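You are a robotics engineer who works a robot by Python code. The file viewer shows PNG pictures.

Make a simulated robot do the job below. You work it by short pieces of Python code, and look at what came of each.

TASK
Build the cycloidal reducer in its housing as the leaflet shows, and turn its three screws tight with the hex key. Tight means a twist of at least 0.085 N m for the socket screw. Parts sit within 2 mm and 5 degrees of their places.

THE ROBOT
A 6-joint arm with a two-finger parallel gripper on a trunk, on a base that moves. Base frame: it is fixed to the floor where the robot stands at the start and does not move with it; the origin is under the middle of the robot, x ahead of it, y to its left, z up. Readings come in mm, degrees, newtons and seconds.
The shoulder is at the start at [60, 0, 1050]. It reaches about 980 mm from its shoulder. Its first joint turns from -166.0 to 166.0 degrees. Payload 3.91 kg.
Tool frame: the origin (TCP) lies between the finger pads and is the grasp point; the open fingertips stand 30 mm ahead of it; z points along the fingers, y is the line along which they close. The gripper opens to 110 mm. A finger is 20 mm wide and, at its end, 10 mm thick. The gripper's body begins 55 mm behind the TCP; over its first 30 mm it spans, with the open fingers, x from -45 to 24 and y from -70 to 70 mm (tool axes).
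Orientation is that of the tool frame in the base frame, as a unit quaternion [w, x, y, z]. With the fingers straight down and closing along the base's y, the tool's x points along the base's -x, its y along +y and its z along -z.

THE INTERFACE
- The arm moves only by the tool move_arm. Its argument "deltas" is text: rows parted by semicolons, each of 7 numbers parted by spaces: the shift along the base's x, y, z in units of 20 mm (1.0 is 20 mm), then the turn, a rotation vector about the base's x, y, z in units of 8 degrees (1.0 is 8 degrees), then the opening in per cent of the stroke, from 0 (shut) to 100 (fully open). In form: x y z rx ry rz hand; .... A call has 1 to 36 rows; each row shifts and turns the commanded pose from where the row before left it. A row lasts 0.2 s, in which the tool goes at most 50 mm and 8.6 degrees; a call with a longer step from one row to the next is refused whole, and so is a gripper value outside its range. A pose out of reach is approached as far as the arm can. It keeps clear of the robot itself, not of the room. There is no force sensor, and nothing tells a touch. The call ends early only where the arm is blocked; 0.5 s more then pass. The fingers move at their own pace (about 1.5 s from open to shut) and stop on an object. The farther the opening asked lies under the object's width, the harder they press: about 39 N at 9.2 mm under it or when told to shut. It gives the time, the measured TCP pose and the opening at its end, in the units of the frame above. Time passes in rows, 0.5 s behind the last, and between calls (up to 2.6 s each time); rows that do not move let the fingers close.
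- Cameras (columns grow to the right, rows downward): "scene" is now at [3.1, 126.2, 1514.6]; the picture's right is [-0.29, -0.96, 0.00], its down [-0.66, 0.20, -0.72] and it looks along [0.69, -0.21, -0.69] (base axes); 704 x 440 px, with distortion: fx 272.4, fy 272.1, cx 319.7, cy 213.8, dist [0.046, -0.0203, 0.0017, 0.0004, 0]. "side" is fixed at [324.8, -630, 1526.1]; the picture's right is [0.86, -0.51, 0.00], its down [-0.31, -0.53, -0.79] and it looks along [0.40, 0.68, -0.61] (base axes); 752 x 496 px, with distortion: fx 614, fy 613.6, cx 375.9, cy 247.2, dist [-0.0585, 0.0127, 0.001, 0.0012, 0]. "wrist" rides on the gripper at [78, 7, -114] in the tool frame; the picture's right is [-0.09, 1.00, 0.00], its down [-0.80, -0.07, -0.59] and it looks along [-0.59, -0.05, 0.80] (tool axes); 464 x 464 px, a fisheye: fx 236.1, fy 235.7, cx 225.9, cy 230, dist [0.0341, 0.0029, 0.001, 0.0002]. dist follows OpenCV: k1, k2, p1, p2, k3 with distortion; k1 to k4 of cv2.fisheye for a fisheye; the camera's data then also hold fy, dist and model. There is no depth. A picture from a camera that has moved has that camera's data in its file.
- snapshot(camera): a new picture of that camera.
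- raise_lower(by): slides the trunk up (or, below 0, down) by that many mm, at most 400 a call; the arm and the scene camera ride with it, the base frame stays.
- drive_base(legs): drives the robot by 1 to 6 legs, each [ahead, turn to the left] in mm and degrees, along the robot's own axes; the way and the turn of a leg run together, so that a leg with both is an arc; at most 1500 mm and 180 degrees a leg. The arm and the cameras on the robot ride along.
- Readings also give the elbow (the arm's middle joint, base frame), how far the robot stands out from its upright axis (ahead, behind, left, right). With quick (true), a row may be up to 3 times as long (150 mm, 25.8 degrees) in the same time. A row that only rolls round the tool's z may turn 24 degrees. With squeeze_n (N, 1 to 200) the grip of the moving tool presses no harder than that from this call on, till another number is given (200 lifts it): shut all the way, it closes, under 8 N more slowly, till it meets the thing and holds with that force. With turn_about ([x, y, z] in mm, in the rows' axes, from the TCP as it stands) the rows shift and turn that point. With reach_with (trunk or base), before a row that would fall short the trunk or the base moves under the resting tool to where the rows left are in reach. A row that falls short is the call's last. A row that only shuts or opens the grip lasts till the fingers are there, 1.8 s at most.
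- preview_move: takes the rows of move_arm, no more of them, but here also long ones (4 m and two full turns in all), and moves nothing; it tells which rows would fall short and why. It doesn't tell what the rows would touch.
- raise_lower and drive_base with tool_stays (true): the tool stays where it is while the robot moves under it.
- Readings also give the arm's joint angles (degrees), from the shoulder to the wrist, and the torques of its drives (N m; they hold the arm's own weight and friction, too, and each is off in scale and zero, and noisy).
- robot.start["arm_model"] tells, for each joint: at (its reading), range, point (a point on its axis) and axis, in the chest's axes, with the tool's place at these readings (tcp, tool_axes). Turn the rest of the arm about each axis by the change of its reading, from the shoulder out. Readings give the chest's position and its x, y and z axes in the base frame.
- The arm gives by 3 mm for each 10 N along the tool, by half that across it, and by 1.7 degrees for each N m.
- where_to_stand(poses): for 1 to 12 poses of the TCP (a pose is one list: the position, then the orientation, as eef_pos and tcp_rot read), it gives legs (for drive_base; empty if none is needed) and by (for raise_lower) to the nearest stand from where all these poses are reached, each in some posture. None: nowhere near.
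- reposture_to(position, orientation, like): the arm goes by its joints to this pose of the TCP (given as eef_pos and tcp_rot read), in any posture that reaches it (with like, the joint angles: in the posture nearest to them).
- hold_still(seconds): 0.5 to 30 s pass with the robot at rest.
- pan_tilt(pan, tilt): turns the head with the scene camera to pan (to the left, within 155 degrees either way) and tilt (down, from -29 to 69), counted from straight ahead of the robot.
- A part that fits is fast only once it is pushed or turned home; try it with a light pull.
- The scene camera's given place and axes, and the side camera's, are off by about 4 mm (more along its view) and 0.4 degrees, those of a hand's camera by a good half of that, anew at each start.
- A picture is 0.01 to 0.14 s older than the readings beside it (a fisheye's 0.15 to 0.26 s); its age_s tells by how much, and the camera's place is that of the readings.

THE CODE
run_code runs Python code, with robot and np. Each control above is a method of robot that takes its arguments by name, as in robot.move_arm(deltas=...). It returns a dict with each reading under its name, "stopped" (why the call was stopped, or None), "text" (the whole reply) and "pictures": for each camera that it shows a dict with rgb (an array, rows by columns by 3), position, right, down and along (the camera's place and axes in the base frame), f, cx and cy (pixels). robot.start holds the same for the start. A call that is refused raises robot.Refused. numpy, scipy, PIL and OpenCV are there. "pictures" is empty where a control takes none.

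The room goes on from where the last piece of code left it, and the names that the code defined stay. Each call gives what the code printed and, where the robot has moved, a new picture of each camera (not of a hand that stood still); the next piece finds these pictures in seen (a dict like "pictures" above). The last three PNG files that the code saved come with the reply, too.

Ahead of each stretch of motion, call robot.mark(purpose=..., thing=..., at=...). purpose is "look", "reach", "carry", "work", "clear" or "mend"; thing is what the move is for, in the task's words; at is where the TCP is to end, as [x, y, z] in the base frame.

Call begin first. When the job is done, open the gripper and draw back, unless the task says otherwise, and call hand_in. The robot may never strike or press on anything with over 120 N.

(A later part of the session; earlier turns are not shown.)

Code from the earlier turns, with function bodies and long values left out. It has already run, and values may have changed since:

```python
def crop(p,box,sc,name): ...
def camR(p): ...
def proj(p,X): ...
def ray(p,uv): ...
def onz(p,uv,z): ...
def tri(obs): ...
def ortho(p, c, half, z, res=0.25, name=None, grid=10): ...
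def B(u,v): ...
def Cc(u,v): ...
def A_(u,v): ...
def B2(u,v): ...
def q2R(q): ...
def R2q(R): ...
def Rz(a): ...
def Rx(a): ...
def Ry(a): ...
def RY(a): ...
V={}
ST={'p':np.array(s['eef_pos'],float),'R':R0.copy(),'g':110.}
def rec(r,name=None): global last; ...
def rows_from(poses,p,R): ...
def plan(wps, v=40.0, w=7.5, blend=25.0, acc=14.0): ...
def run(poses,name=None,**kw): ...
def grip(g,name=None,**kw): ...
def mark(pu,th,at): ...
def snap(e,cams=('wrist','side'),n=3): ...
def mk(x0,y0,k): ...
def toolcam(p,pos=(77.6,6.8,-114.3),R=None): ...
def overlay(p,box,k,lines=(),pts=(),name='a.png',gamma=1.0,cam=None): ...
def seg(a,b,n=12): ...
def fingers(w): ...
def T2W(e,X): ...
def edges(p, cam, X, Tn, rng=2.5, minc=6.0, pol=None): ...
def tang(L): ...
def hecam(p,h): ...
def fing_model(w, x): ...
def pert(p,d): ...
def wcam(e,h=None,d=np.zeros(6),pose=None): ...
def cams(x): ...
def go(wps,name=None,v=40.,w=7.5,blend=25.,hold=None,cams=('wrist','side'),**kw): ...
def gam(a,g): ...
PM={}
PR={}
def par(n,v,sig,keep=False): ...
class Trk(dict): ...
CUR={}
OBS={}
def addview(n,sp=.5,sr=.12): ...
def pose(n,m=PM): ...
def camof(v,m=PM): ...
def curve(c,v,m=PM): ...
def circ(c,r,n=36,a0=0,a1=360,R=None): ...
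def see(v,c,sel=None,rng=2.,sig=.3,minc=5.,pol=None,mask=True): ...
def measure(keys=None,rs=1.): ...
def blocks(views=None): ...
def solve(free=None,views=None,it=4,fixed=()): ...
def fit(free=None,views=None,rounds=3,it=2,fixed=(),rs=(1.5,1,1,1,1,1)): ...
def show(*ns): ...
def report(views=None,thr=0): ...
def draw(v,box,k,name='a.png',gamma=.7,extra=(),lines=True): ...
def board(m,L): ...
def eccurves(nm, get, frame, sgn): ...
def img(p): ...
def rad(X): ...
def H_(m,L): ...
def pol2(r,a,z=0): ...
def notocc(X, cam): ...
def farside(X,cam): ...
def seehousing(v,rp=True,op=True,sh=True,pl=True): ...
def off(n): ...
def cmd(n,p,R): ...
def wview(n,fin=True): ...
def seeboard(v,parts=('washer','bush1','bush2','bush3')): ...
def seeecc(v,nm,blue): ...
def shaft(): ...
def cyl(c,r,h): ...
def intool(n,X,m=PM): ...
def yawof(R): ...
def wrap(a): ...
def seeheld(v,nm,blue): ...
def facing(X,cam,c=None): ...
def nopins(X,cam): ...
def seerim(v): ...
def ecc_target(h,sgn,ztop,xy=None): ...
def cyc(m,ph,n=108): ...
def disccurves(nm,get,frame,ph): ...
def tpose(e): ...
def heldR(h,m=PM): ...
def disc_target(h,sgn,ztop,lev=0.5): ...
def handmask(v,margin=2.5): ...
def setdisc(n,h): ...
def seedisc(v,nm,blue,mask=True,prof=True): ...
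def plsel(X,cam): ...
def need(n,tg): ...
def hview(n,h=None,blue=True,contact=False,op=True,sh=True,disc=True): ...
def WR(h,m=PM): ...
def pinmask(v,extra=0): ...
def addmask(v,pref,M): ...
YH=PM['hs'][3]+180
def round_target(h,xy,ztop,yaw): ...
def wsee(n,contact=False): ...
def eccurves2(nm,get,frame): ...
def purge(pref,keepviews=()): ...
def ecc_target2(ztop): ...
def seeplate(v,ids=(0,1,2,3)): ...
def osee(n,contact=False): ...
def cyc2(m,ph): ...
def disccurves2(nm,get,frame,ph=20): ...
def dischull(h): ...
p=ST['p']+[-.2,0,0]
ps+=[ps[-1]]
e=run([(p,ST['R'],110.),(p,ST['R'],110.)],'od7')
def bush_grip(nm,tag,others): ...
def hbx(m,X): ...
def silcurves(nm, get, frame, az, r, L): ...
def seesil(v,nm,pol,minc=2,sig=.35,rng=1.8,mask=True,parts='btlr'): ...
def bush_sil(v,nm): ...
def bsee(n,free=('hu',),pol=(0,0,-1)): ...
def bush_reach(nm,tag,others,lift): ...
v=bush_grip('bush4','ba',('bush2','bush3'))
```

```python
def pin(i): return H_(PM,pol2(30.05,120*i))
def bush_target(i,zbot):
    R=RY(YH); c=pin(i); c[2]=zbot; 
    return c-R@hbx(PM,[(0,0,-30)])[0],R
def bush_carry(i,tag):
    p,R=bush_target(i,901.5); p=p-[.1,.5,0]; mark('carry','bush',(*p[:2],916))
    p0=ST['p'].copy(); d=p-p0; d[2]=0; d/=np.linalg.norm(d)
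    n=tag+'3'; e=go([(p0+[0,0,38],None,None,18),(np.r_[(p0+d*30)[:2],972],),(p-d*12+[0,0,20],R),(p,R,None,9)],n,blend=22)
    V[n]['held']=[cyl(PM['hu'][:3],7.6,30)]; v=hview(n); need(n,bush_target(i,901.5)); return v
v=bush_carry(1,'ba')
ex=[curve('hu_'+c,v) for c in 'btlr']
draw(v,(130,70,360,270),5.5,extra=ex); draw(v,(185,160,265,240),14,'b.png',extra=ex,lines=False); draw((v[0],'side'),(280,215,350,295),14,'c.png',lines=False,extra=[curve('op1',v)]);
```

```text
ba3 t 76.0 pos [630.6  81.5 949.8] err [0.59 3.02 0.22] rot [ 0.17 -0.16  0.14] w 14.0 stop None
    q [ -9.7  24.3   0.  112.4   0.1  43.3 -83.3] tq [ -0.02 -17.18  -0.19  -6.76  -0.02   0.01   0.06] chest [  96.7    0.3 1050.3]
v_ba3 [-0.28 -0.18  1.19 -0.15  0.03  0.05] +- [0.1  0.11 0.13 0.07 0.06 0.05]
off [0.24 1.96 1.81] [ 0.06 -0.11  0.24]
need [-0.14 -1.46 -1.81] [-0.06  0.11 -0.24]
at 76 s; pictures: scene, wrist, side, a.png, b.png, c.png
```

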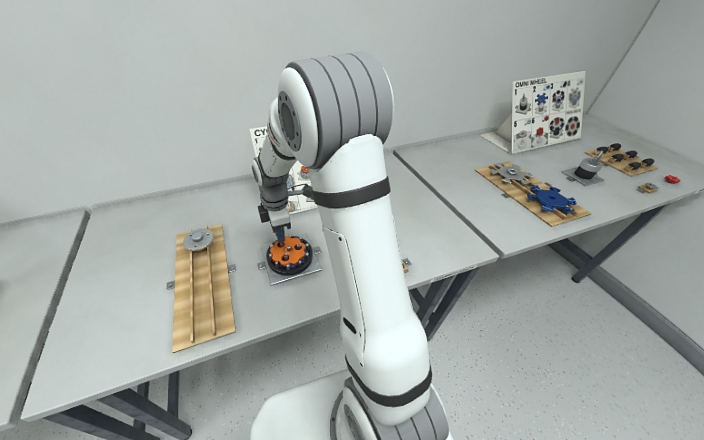

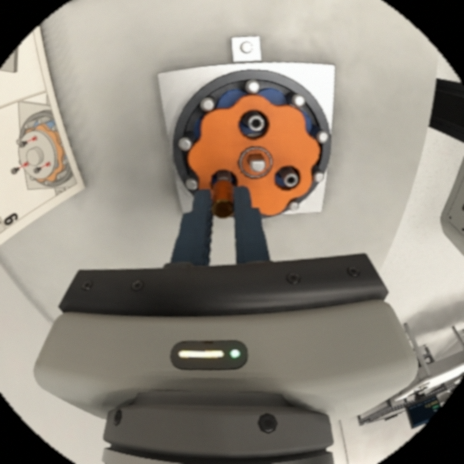

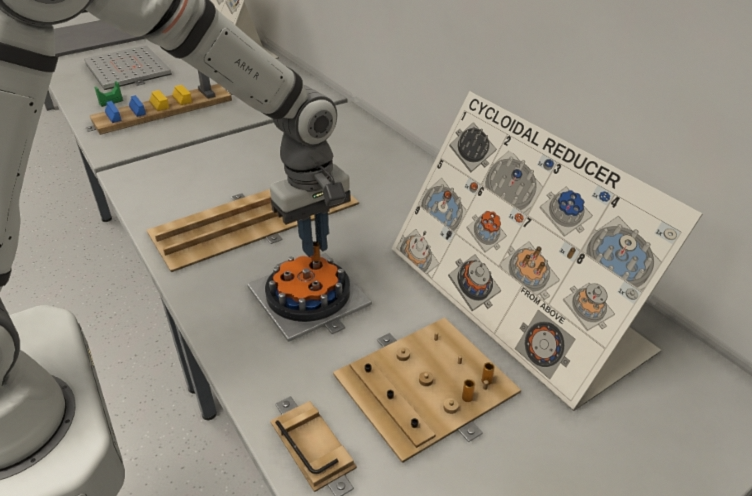

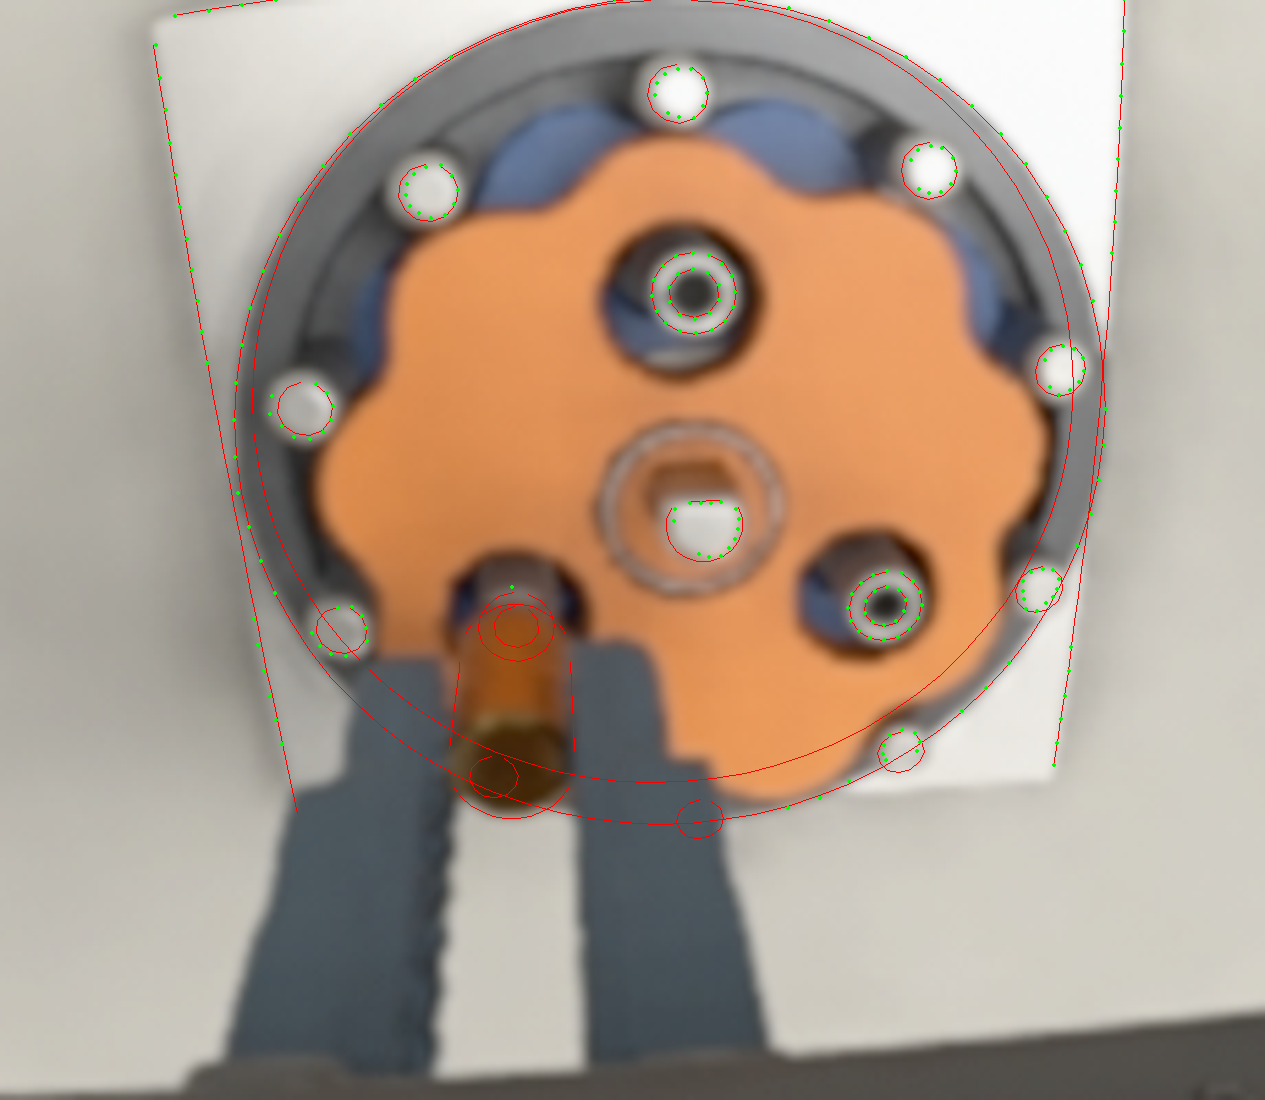

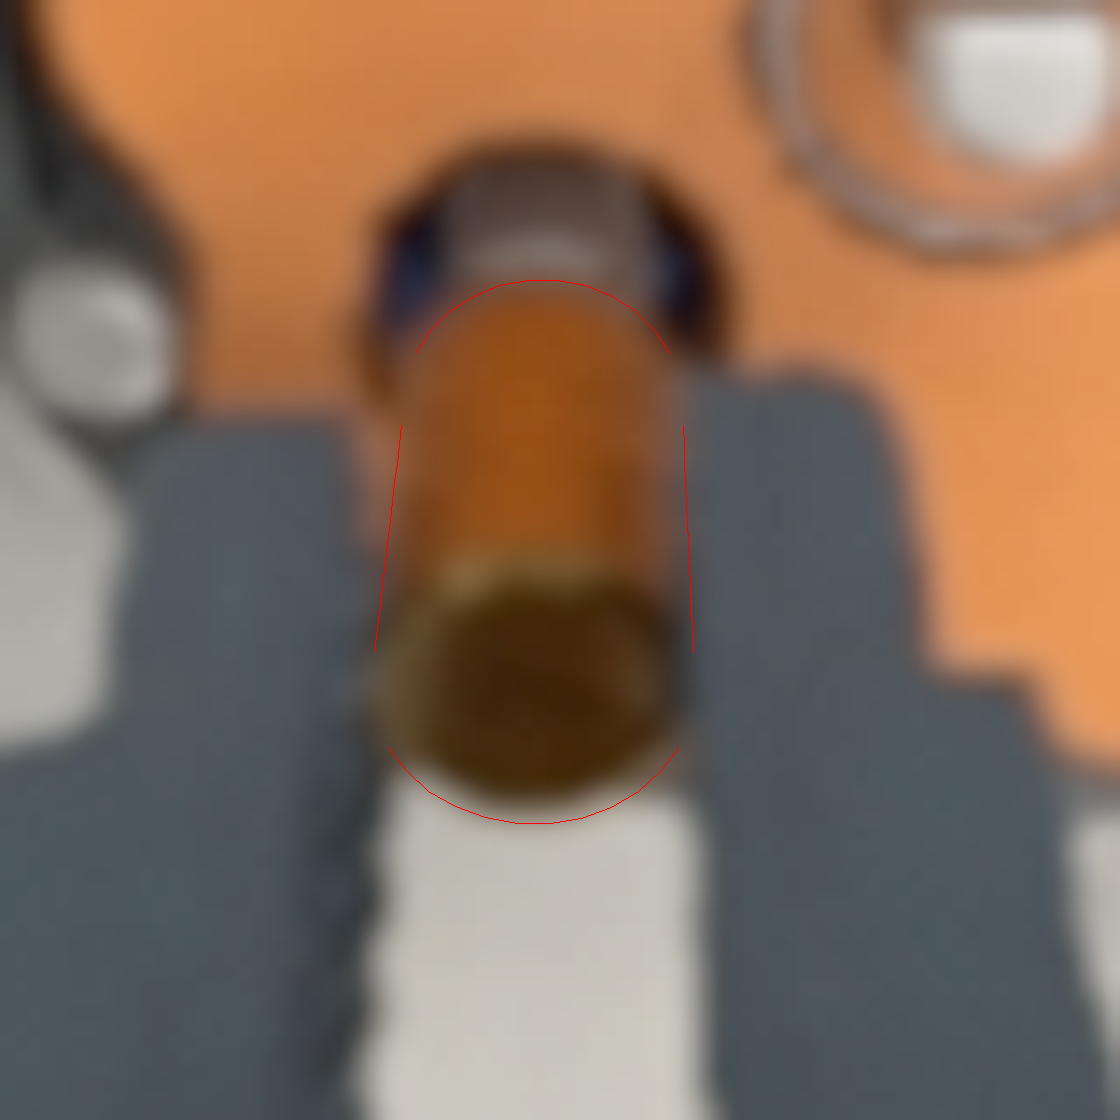

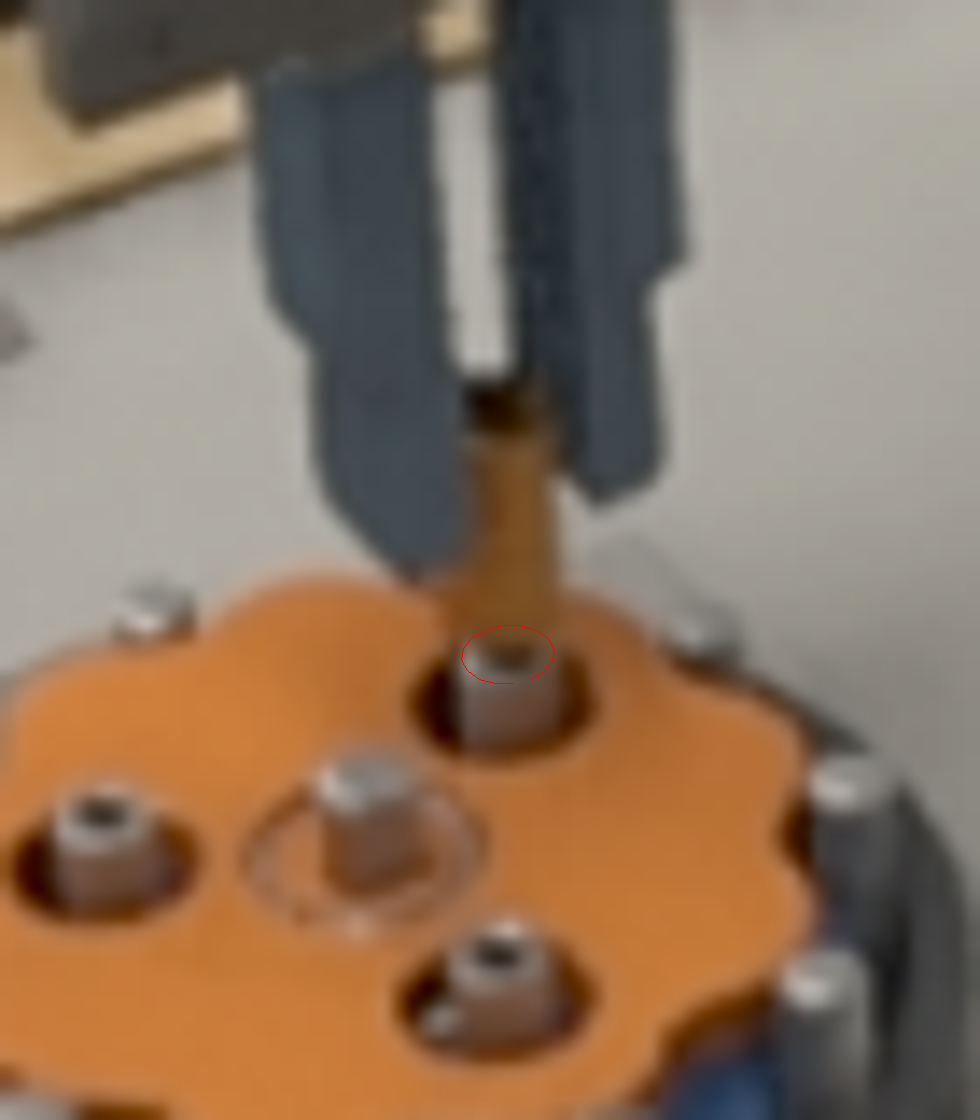

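```python
def bush_align(i,prev,n,z=899.8):
    e=go([cmd(prev,*bush_target(i,z))],n,v=2.5,hold=3)
    V[n]['held']=[cyl(PM['hu'][:3],7.6,30)]; v=hview(n); pt,Rt=bush_target(i,z); tp,tR=pose(n)
    d=pin(i)-(tp+tR@hbx(PM,[(0,0,-30)])[0]); print('pin - bush bottom',d); return d
def bush_enter(i,prev,n,z=891,d=None):
    p=ST['p'].copy(); p1=p+np.r_[d[:2]*.8,0]; tp,tR=pose(prev); p2=p1+[0,0,z-(tp+tR@hbx(PM,[(0,0,-30)])[0])[2]]
    e=go([(p1+[0,0,-.5],None,None,1.5),(p2,)],n,v=2.5,blend=0)
    V[n]['held']=[cyl(PM['hu'][:3],7.6,30)]; v=hview(n,contact=True); tp,tR=pose(n)
    d=pin(i)-(tp+tR@hbx(PM,[(0,0,-30)])[0]); print('pin - bush bottom',d); return v
d=bush_align(1,'ba3','ba4')
assert np.hypot(*d[:2])<.7
v=bush_enter(1,'ba4','ba5',d=d)
ex=[curve('hu_'+c,v) for c in 'btlr']; draw(v,(185,160,265,240),14,'b.png',extra=ex,lines=False); draw((v[0],'side'),(280,215,350,295),14,'c.png',lines=False,extra=[curve('op1',v)]);
```

```text
ba4 t 77.1 pos [630.5  79.2 946.5] err [0.63 2.18 0.43] rot [ 0.14 -0.19 -0.03] w 14.0 stop None
    q [ -9.5  24.6   0.  112.7   0.1  42.6 -83.1] tq [  0.21 -17.38  -0.09  -6.37  -0.05  -0.08   0.02] chest [  96.5    0.3 1050.4]
v_ba4 [ 0.41  0.45 -0.35 -0.01 -0.   -0.07] +- [0.09 0.11 0.13 0.07 0.06 0.05]
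off [0.27 1.44 0.34] [ 0.13 -0.21 -0.04]
pin - bush bottom [-0.12  0.46 -0.22]
ba5 t 78.4 pos [629.3  79.4 939.2] err [-0.48  2.01  0.47] rot [ 0.14 -0.19 -0.03] w 14.0 stop None
    q [ -9.5  25.4   0.  113.    0.1  41.5 -83. ] tq [  0.31 -17.95  -0.03  -6.51  -0.04  -0.16   0.05] chest [  96.5    0.3 1050.3]
v_ba5 [ 0.51 -0.62 -0.14 -0.07  0.03  0.05] +- [0.08 0.1  0.12 0.07 0.06 0.05]
off [ 0.22  1.16 -0.24] [ 0.1  -0.19 -0.01]
pin - bush bottom [0.04 0.39 7.7 ]
at 78 s; pictures: scene, wrist, side, b.png, c.png
```

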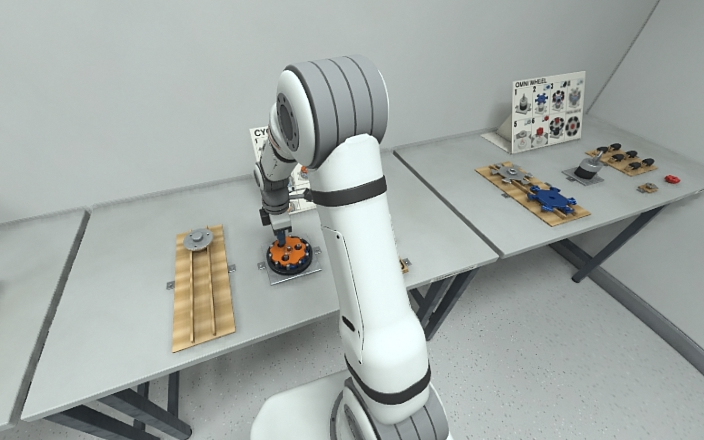

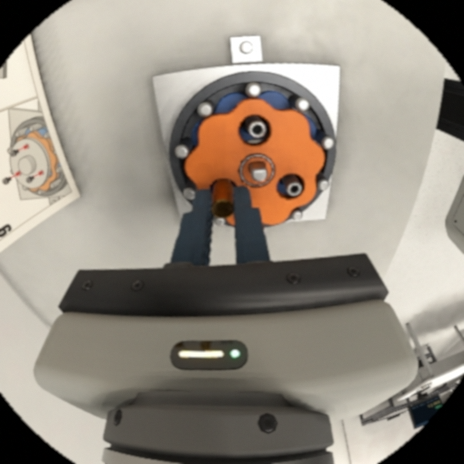

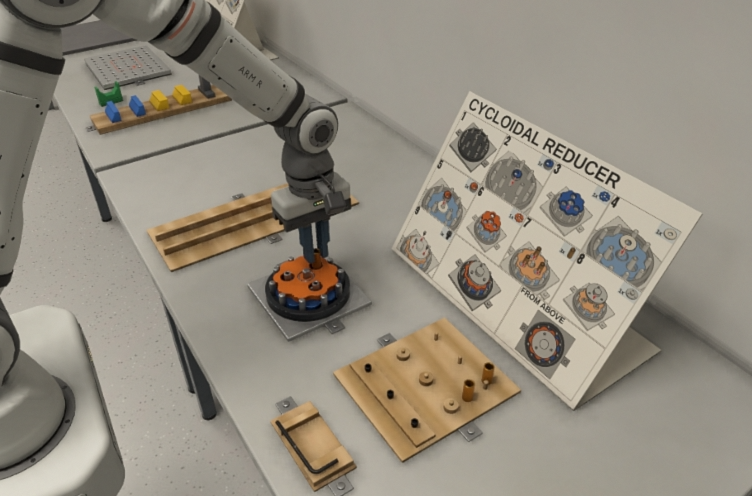

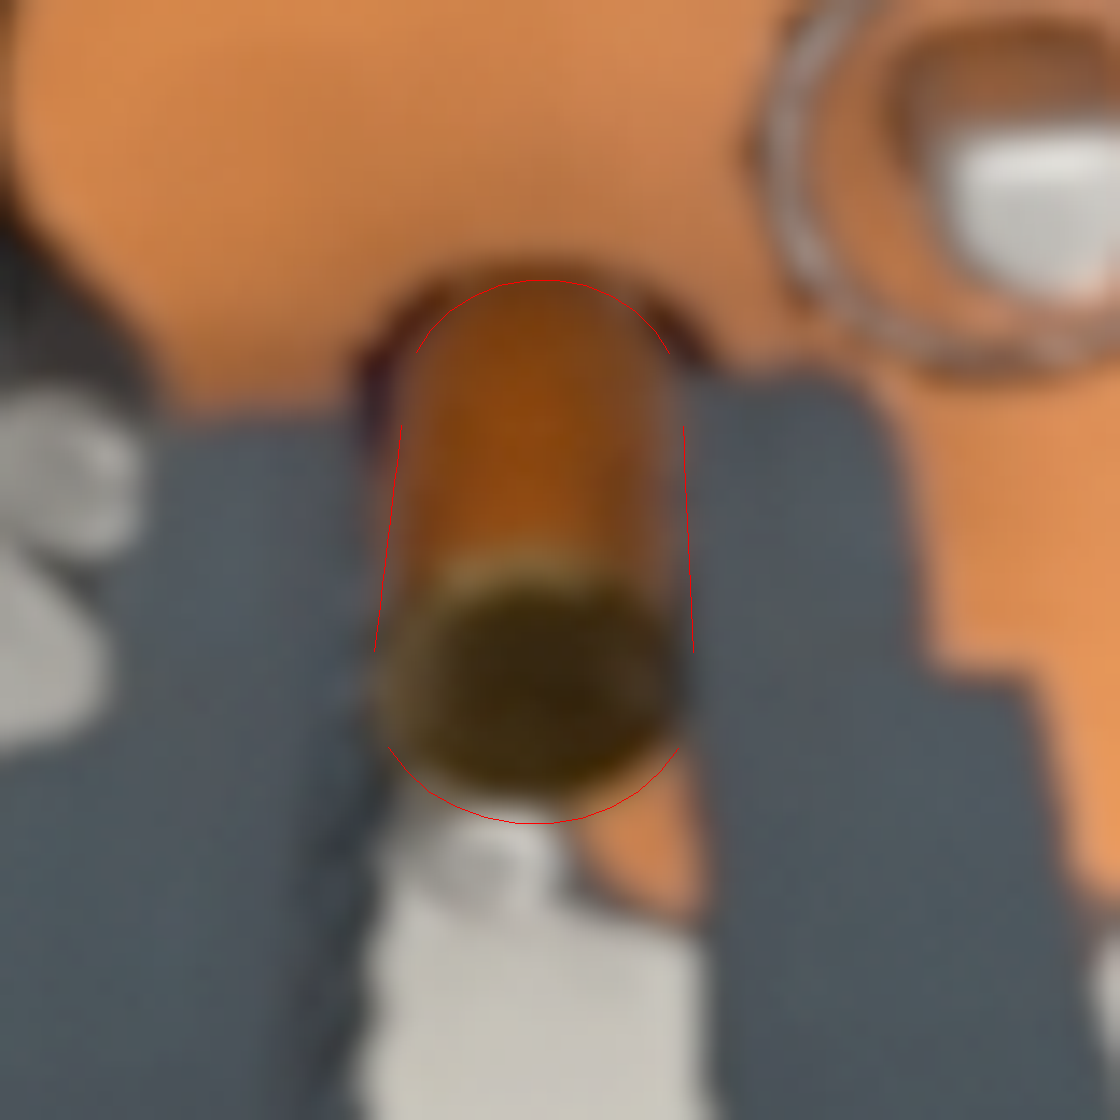

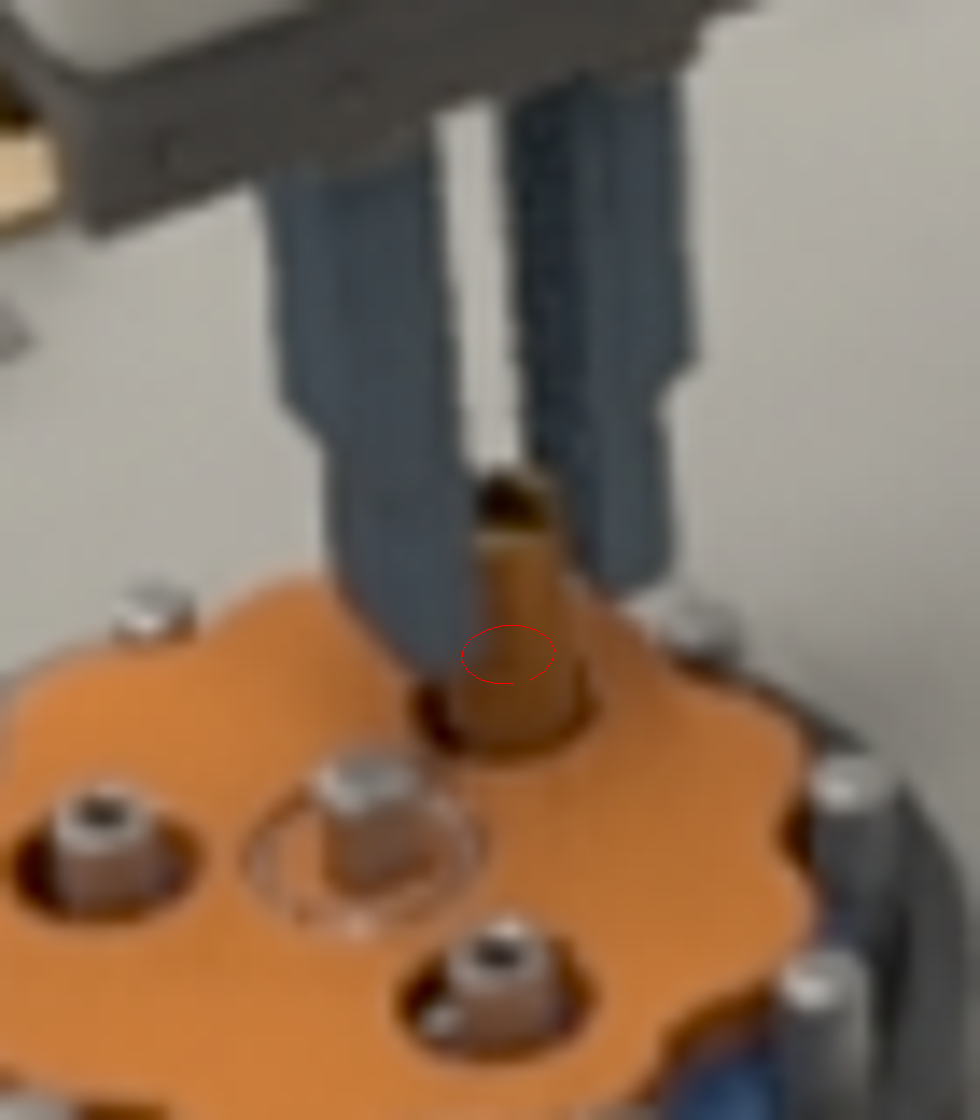

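```python
def bush_finish(i,prev,n):
    p=ST['p'].copy(); p[2]=920.2-off(prev)[0][2]
    ps=plan([(p,)],v=5); ps+=[ps[-1]]; run(ps)
    mark('clear','bush',p+[0,0,20])
    e=run([(p,ST['R'],22.),(p,ST['R'],22.)],n); e['pics']={}; snap(e)
    v=hview(n,op=False)
    ex=[(circ(pin(i)+[0,0,z],7.4),c) for z,c in ((-3,'red'),(4,'yellow'))]
    draw(v,(185,160,265,240),14,'b.png',extra=ex,lines=False); c=proj(camof((n,'side')),pin(i))[0].astype(int); draw((n,'side'),(c[0]-35,c[1]-45,c[0]+35,c[1]+25),14,'c.png',lines=False,extra=ex)
bush_finish(1,'ba5','ba6')
```

```text
None t 79.6 pos [630.8  78.2 920.8] err [1.02 0.81 0.36] rot [ 0.13 -0.03 -0.03] w 14.0 stop None
    q [ -9.5  27.1   0.  113.6   0.1  39.2 -83. ] tq [ -0.05 -18.26  -0.19  -6.84  -0.05  -0.16   0.05] chest [  96.7    0.3 1050.3]
ba6 t 80.4 pos [630.4  79.6 920.9] err [0.62 2.21 0.46] rot [ 0.13 -0.03 -0.03] w 22.2 stop None
    q [ -9.6  27.2   0.  113.5   0.1  39.4 -82.9] tq [ -0.17 -18.26  -0.22  -5.84   0.07  -0.08   0.02] chest [  96.6    0.4 1050.3]
v_ba6 [ 0.4   0.23  0.65 -0.06  0.02 -0.07] +- [0.09 0.09 0.12 0.08 0.07 0.05]
off [0.44 1.45 0.42] [ 0.05 -0.06 -0.12]
at 80 s; pictures: scene, wrist, side, b.png, c.png
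```

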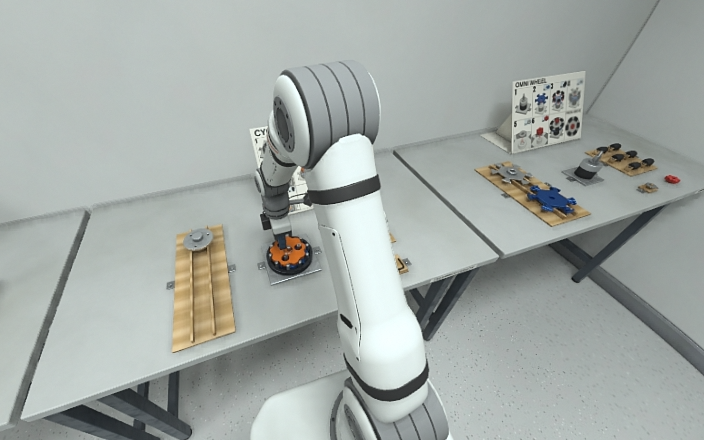

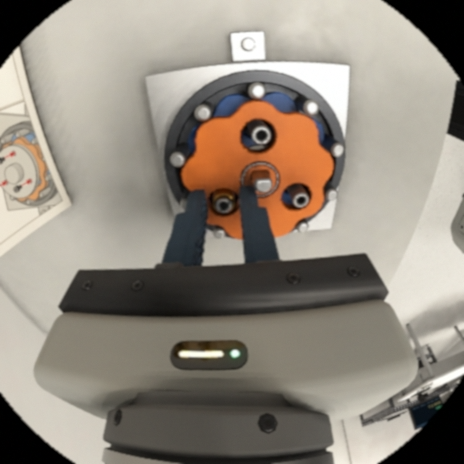

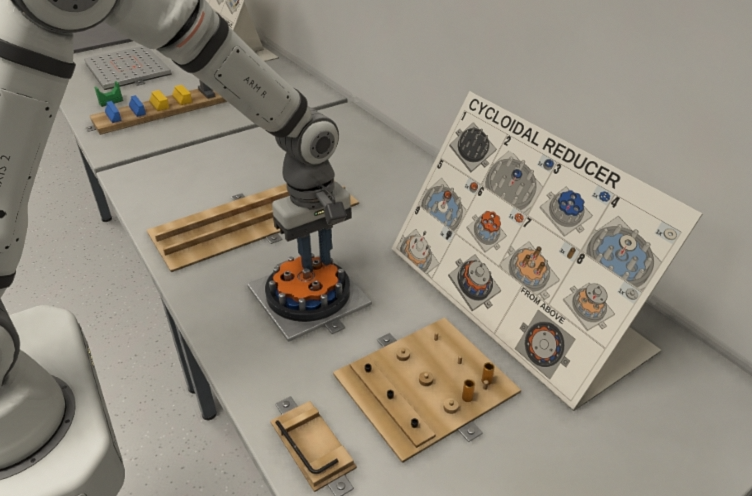

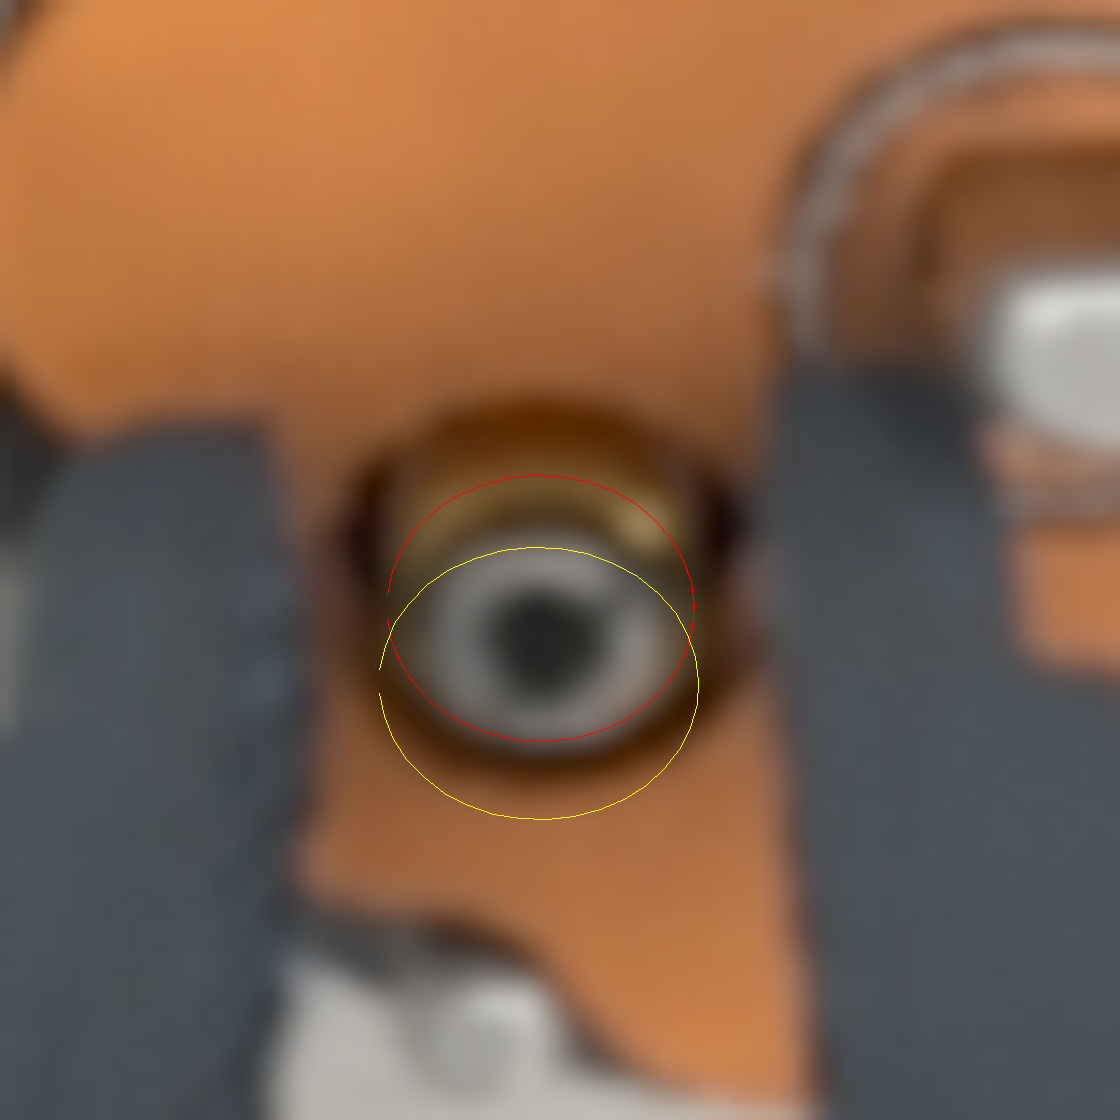

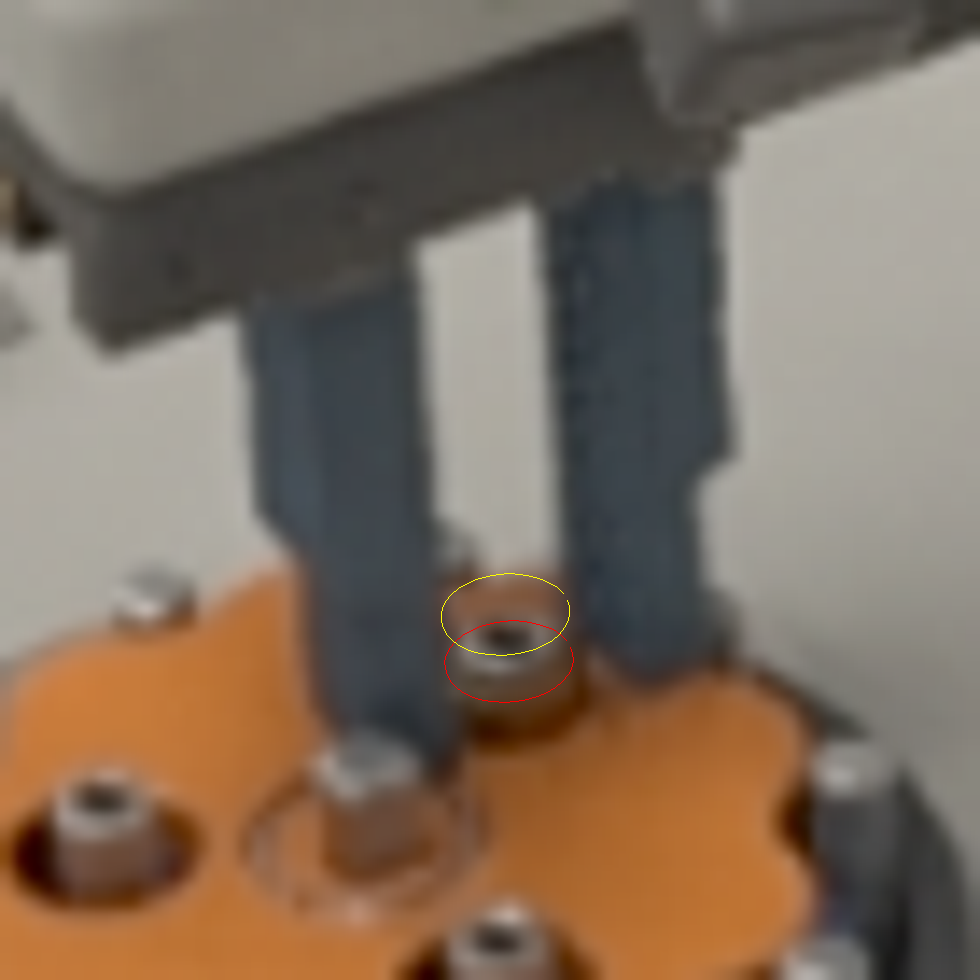

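```python
BUSHED={1}
_sh=seehousing
def seehousing(v,rp=True,op=True,sh=True,pl=True):
    _sh(v,rp,op,sh,pl)
    for i in BUSHED: OBS.pop((v,'op%d'%i),None)
def check_side(n):
    v=(n,'side'); draw(v,(340,310,520,430),6,'c.png',lines=False,extra=[curve(c,v) for c in ('bush2','bush3')])
v=bush_reach('bush3','bb',('bush2',),22); draw(v,(150,130,300,260),8,'b.png')
assert np.hypot(*(PM['bush3'][:2]-[697.2,-237.9]))<1
v=bush_grip('bush3','bb',('bush2',)); draw(v,(165,140,285,260),10);
```

```text
bb1 t 83.4 pos [ 697.4 -237.1  923. ] err [ 0.2   1.48 -1.  ] rot [ 0.08  0.08 -0.27] w 27.0 stop None
    q [  23.8   39.2    0.    90.5    0.    50.4 -116.2] tq [ -0.23 -22.93  -0.32  -6.8   -0.03  -0.1    0.09] chest [  96.5    0.3 1050.4]
bush3 [ 697.34 -238.15  885.39] moved [ 0.14 -0.27 -0.09] (array([-0.1 , -0.17, -1.27]), array([ 0.11,  0.14, -0.33]))
bb2 t 85.5 pos [ 697.9 -236.4  905.4] err [ 0.46  1.58 -1.27] rot [-0.05 -0.02 -0.11] w 14.2 stop None
    q [  23.6   40.5    0.    91.2    0.    48.1 -116.5] tq [ -0.15 -22.09  -0.29  -7.2   -0.09   0.01   0.09] chest [  96.6    0.3 1050.4]
(array([ 0.28,  0.49, -0.6 ]), array([ 0.11,  0.03, -0.22])) [ 0.63  0.46 20.67]
hu [ 0.74  0.24 20.75  0.   -0.18 -0.46] +- [0.21 0.13 0.24 0.   0.34 0.42]
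at 86 s; pictures: scene, wrist, side, b.png, a.png
```

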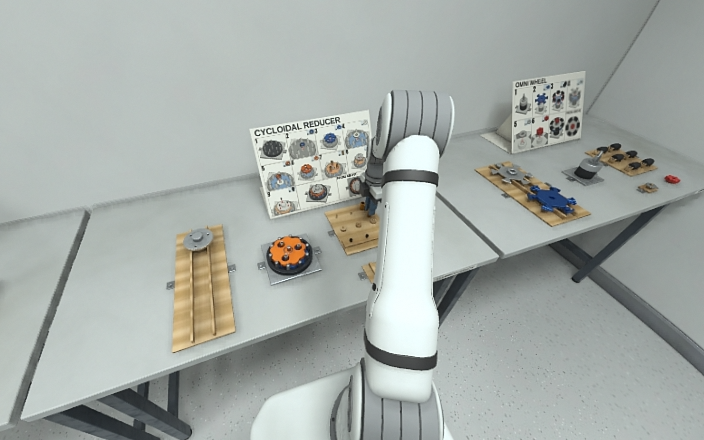

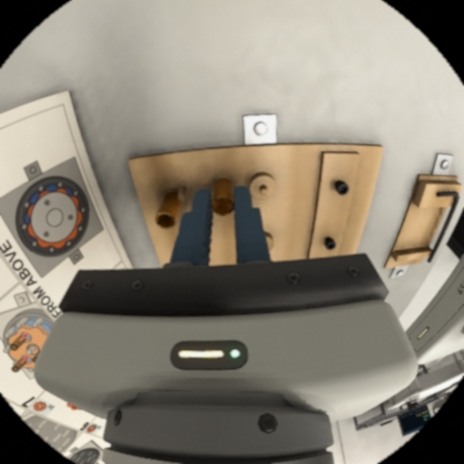

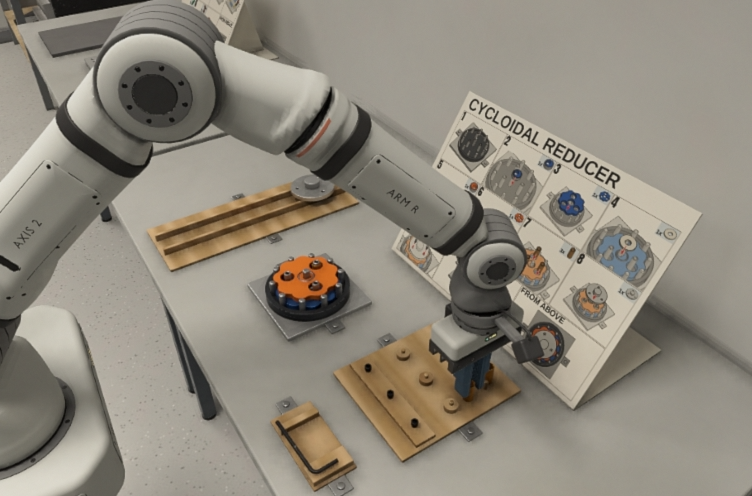

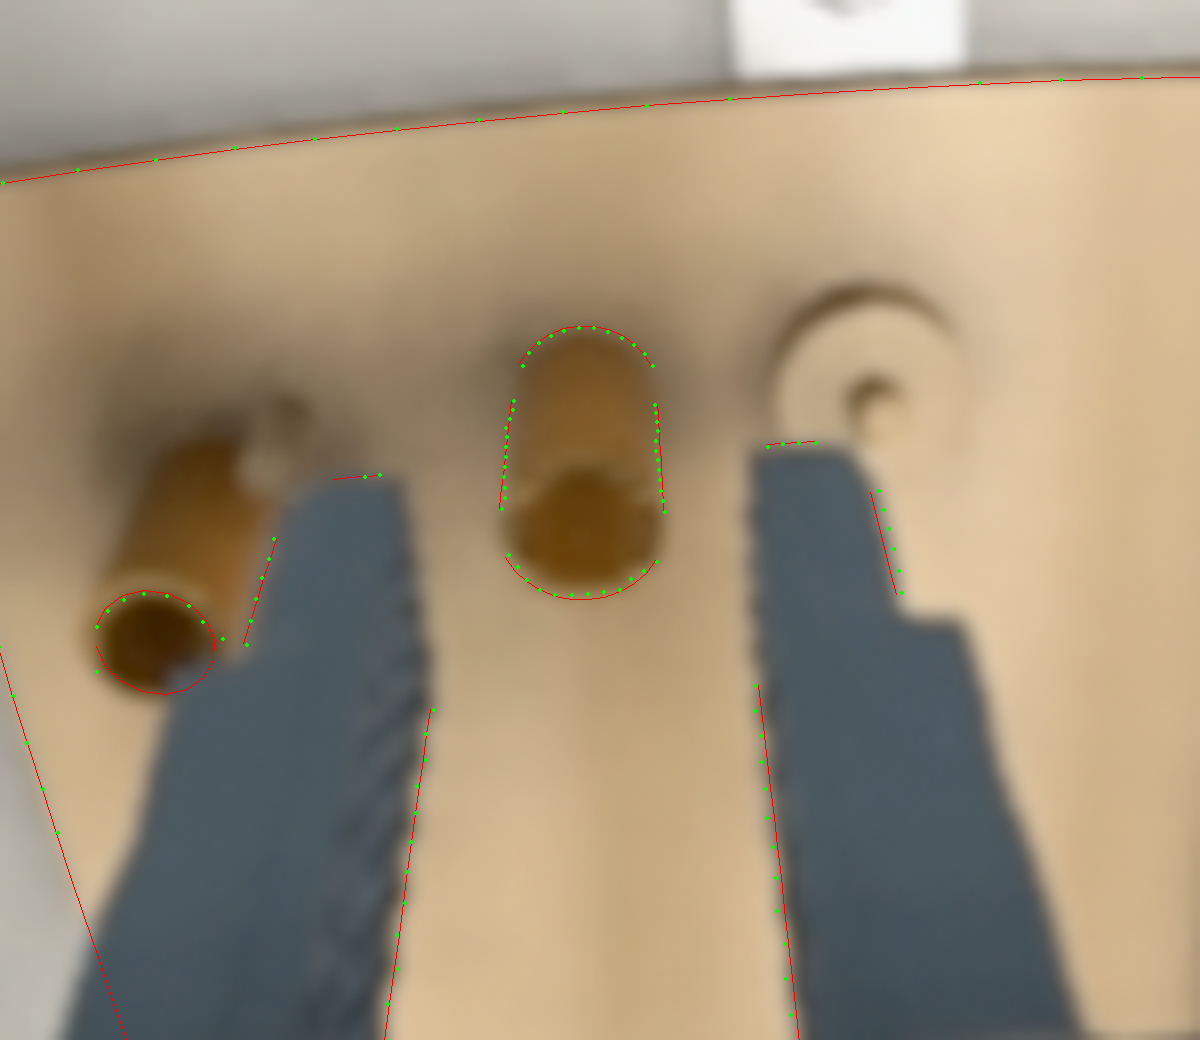

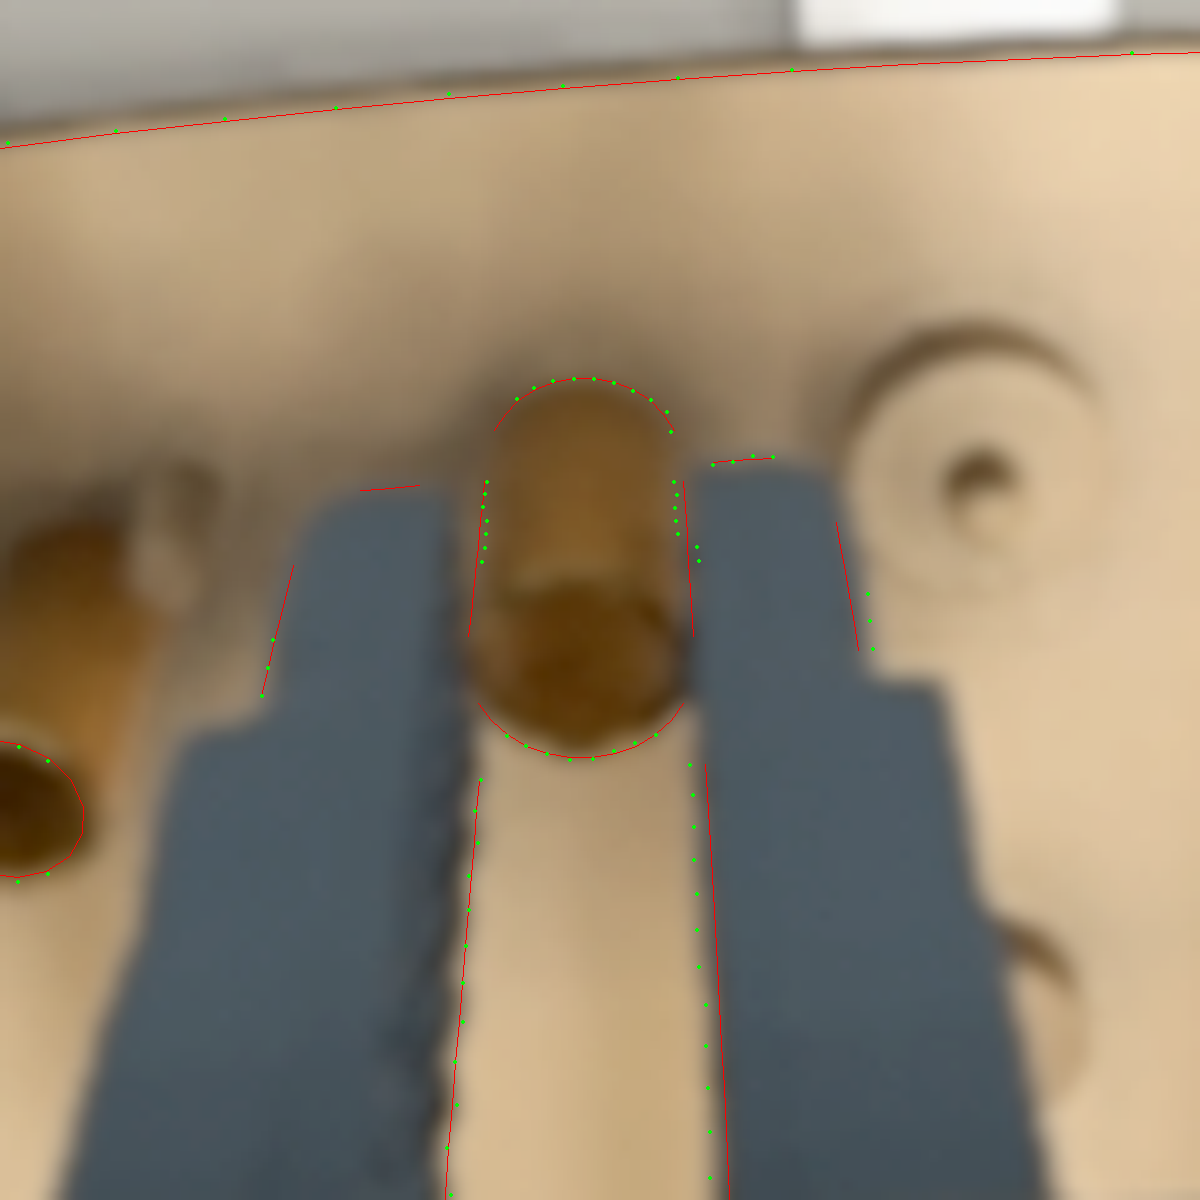

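```python
def bush_carry(i,tag):
    p,R=bush_target(i,901.5); p=p-[.1,1.1,.3]; mark('carry','bush',(*p[:2],920))
    p0=ST['p'].copy(); d=p-p0; d[2]=0; d/=np.linalg.norm(d)
    n=tag+'3'; e=go([(p0+[0,0,38],None,None,18),(np.r_[(p0+d*30)[:2],974],),(p-d*12+[0,0,20],R),(p,R,None,9)],n,blend=22)
    V[n]['held']=[cyl(PM['hu'][:3],7.6,30)]; v=hview(n); tp,tR=pose(n)
    d=pin(i)-(tp+tR@hbx(PM,[(0,0,-30)])[0]); print('pin - bush bottom',d); return d
d=bush_carry(2,'bb'); prev='bb3'
if np.hypot(*d[:2])>.6: d=bush_align(2,'bb3','bb4'); prev='bb4'
assert np.hypot(*d[:2])<.7
v=bush_enter(2,prev,'bb5',d=d)
ex=[curve('hu_'+c,v) for c in 'btlr']; draw(v,(185,160,265,240),14,'b.png',extra=ex,lines=False); draw((v[0],'side'),(255,225,325,305),14,'c.png',lines=False,extra=[curve('op2',v)]);
```

```text
bb3 t 89.0 pos [579.7  77.2 952. ] err [1.93 1.17 0.05] rot [-0.24 -0.09  0.22] w 14.1 stop None
    q [-10.4  18.5   0.  121.7  -0.2  39.6 -82.4] tq [ -0.26 -14.7   -0.12  -6.22   0.    -0.08   0.05] chest [  96.6    0.3 1050.3]
v_bb3 [-0.32 -0.12  0.31 -0.1  -0.05 -0.04] +- [0.1  0.11 0.13 0.08 0.07 0.05]
off [0.81 0.31 0.07] [-0.2  -0.23  0.15]
pin - bush bottom [-0.92  0.97 -3.16]
bb4 t 89.9 pos [577.1  78.5 950.6] err [0.04 1.68 0.12] rot [-0.12  0.01 -0.11] w 14.1 stop None
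    q [-10.5  18.8   0.  121.7   0.2  39.9 -82.1] tq [  0.07 -15.35  -0.24  -6.03  -0.04   0.04   0.05] chest [  96.6    0.3 1050.3]
v_bb4 [ 0.28  0.25  0.19 -0.06 -0.01 -0.07] +- [0.1  0.11 0.13 0.07 0.06 0.05]
off [ 0.39  0.87 -0.13] [-0.16  0.06 -0.16]
pin - bush bottom [ 0.68 -0.59 -1.49]
Traceback (most recent call last):
  File "code55", line 10, in <module>
    assert np.hypot(*d[:2])<.7
           ^^^^^^^^^^^^^^^^^^^
AssertionError
at 90 s; pictures: scene, wrist, side
```

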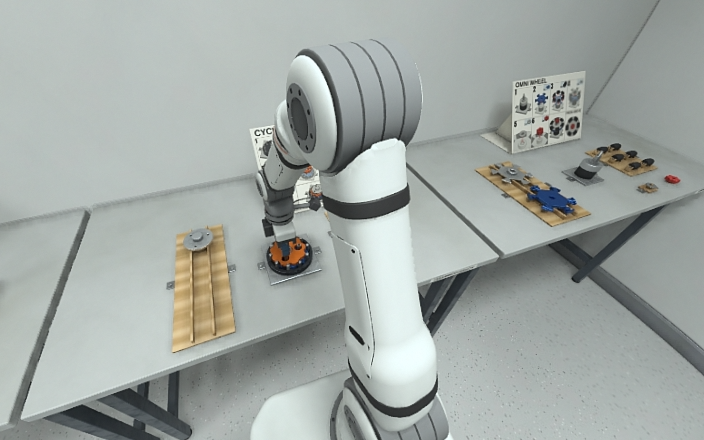

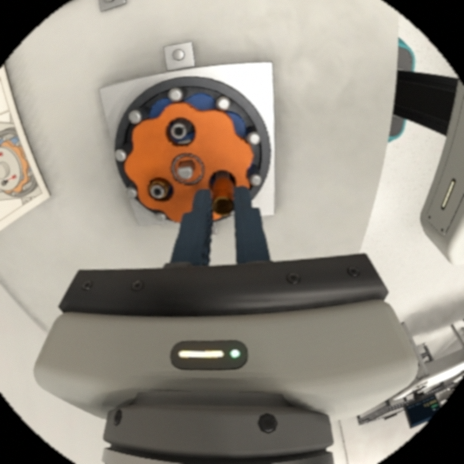

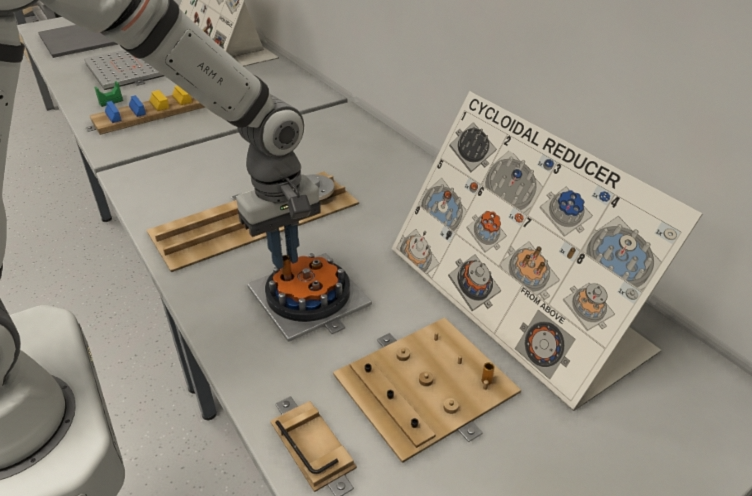

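```python
def bush_nudge(i,n,d,dz=0,g=.72):
    p=ST['p']+np.r_[d[:2]*g,dz]; e=run([(p,ST['R'],ST['g'])]*3,n); e['pics']={}; snap(e)
    V[n]['held']=[cyl(PM['hu'][:3],7.6,30)]; v=hview(n); tp,tR=pose(n)
    d=pin(i)-(tp+tR@hbx(PM,[(0,0,-30)])[0]); print('pin - bush bottom',d); return d
d=bush_nudge(2,'bb4b',d)
assert np.hypot(*d[:2])<.6
v=bush_enter(2,'bb4b','bb5',d=d*.7)
ex=[curve('hu_'+c,v) for c in 'btlr']; draw(v,(185,160,265,240),14,'b.png',extra=ex,lines=False); draw((v[0],'side'),(255,225,325,305),14,'c.png',lines=False,extra=[curve('op2',v)]);
```

```text
bb4b t 90.6 pos [579.1  78.8 949.8] err [ 1.55  2.41 -0.68] rot [-0.12  0.01 -0.11] w 14.1 stop None
    q [-10.4  18.9   0.  121.5   0.2  39.9 -82.1] tq [  0.04 -15.43  -0.24  -5.95  -0.05  -0.09   0.07] chest [  96.5    0.3 1050.3]
v_bb4b [ 0.26  0.29  0.02 -0.06 -0.06 -0.06] +- [0.1  0.11 0.13 0.07 0.06 0.05]
off [ 1.05  1.03 -0.33] [-0.16  0.01 -0.15]
pin - bush bottom [-0.5  -0.33 -1.3 ]
Traceback (most recent call last):
  File "code56", line 7, in <module>
    assert np.hypot(*d[:2])<.6
           ^^^^^^^^^^^^^^^^^^^
AssertionError
at 91 s; pictures: scene, wrist, side
```

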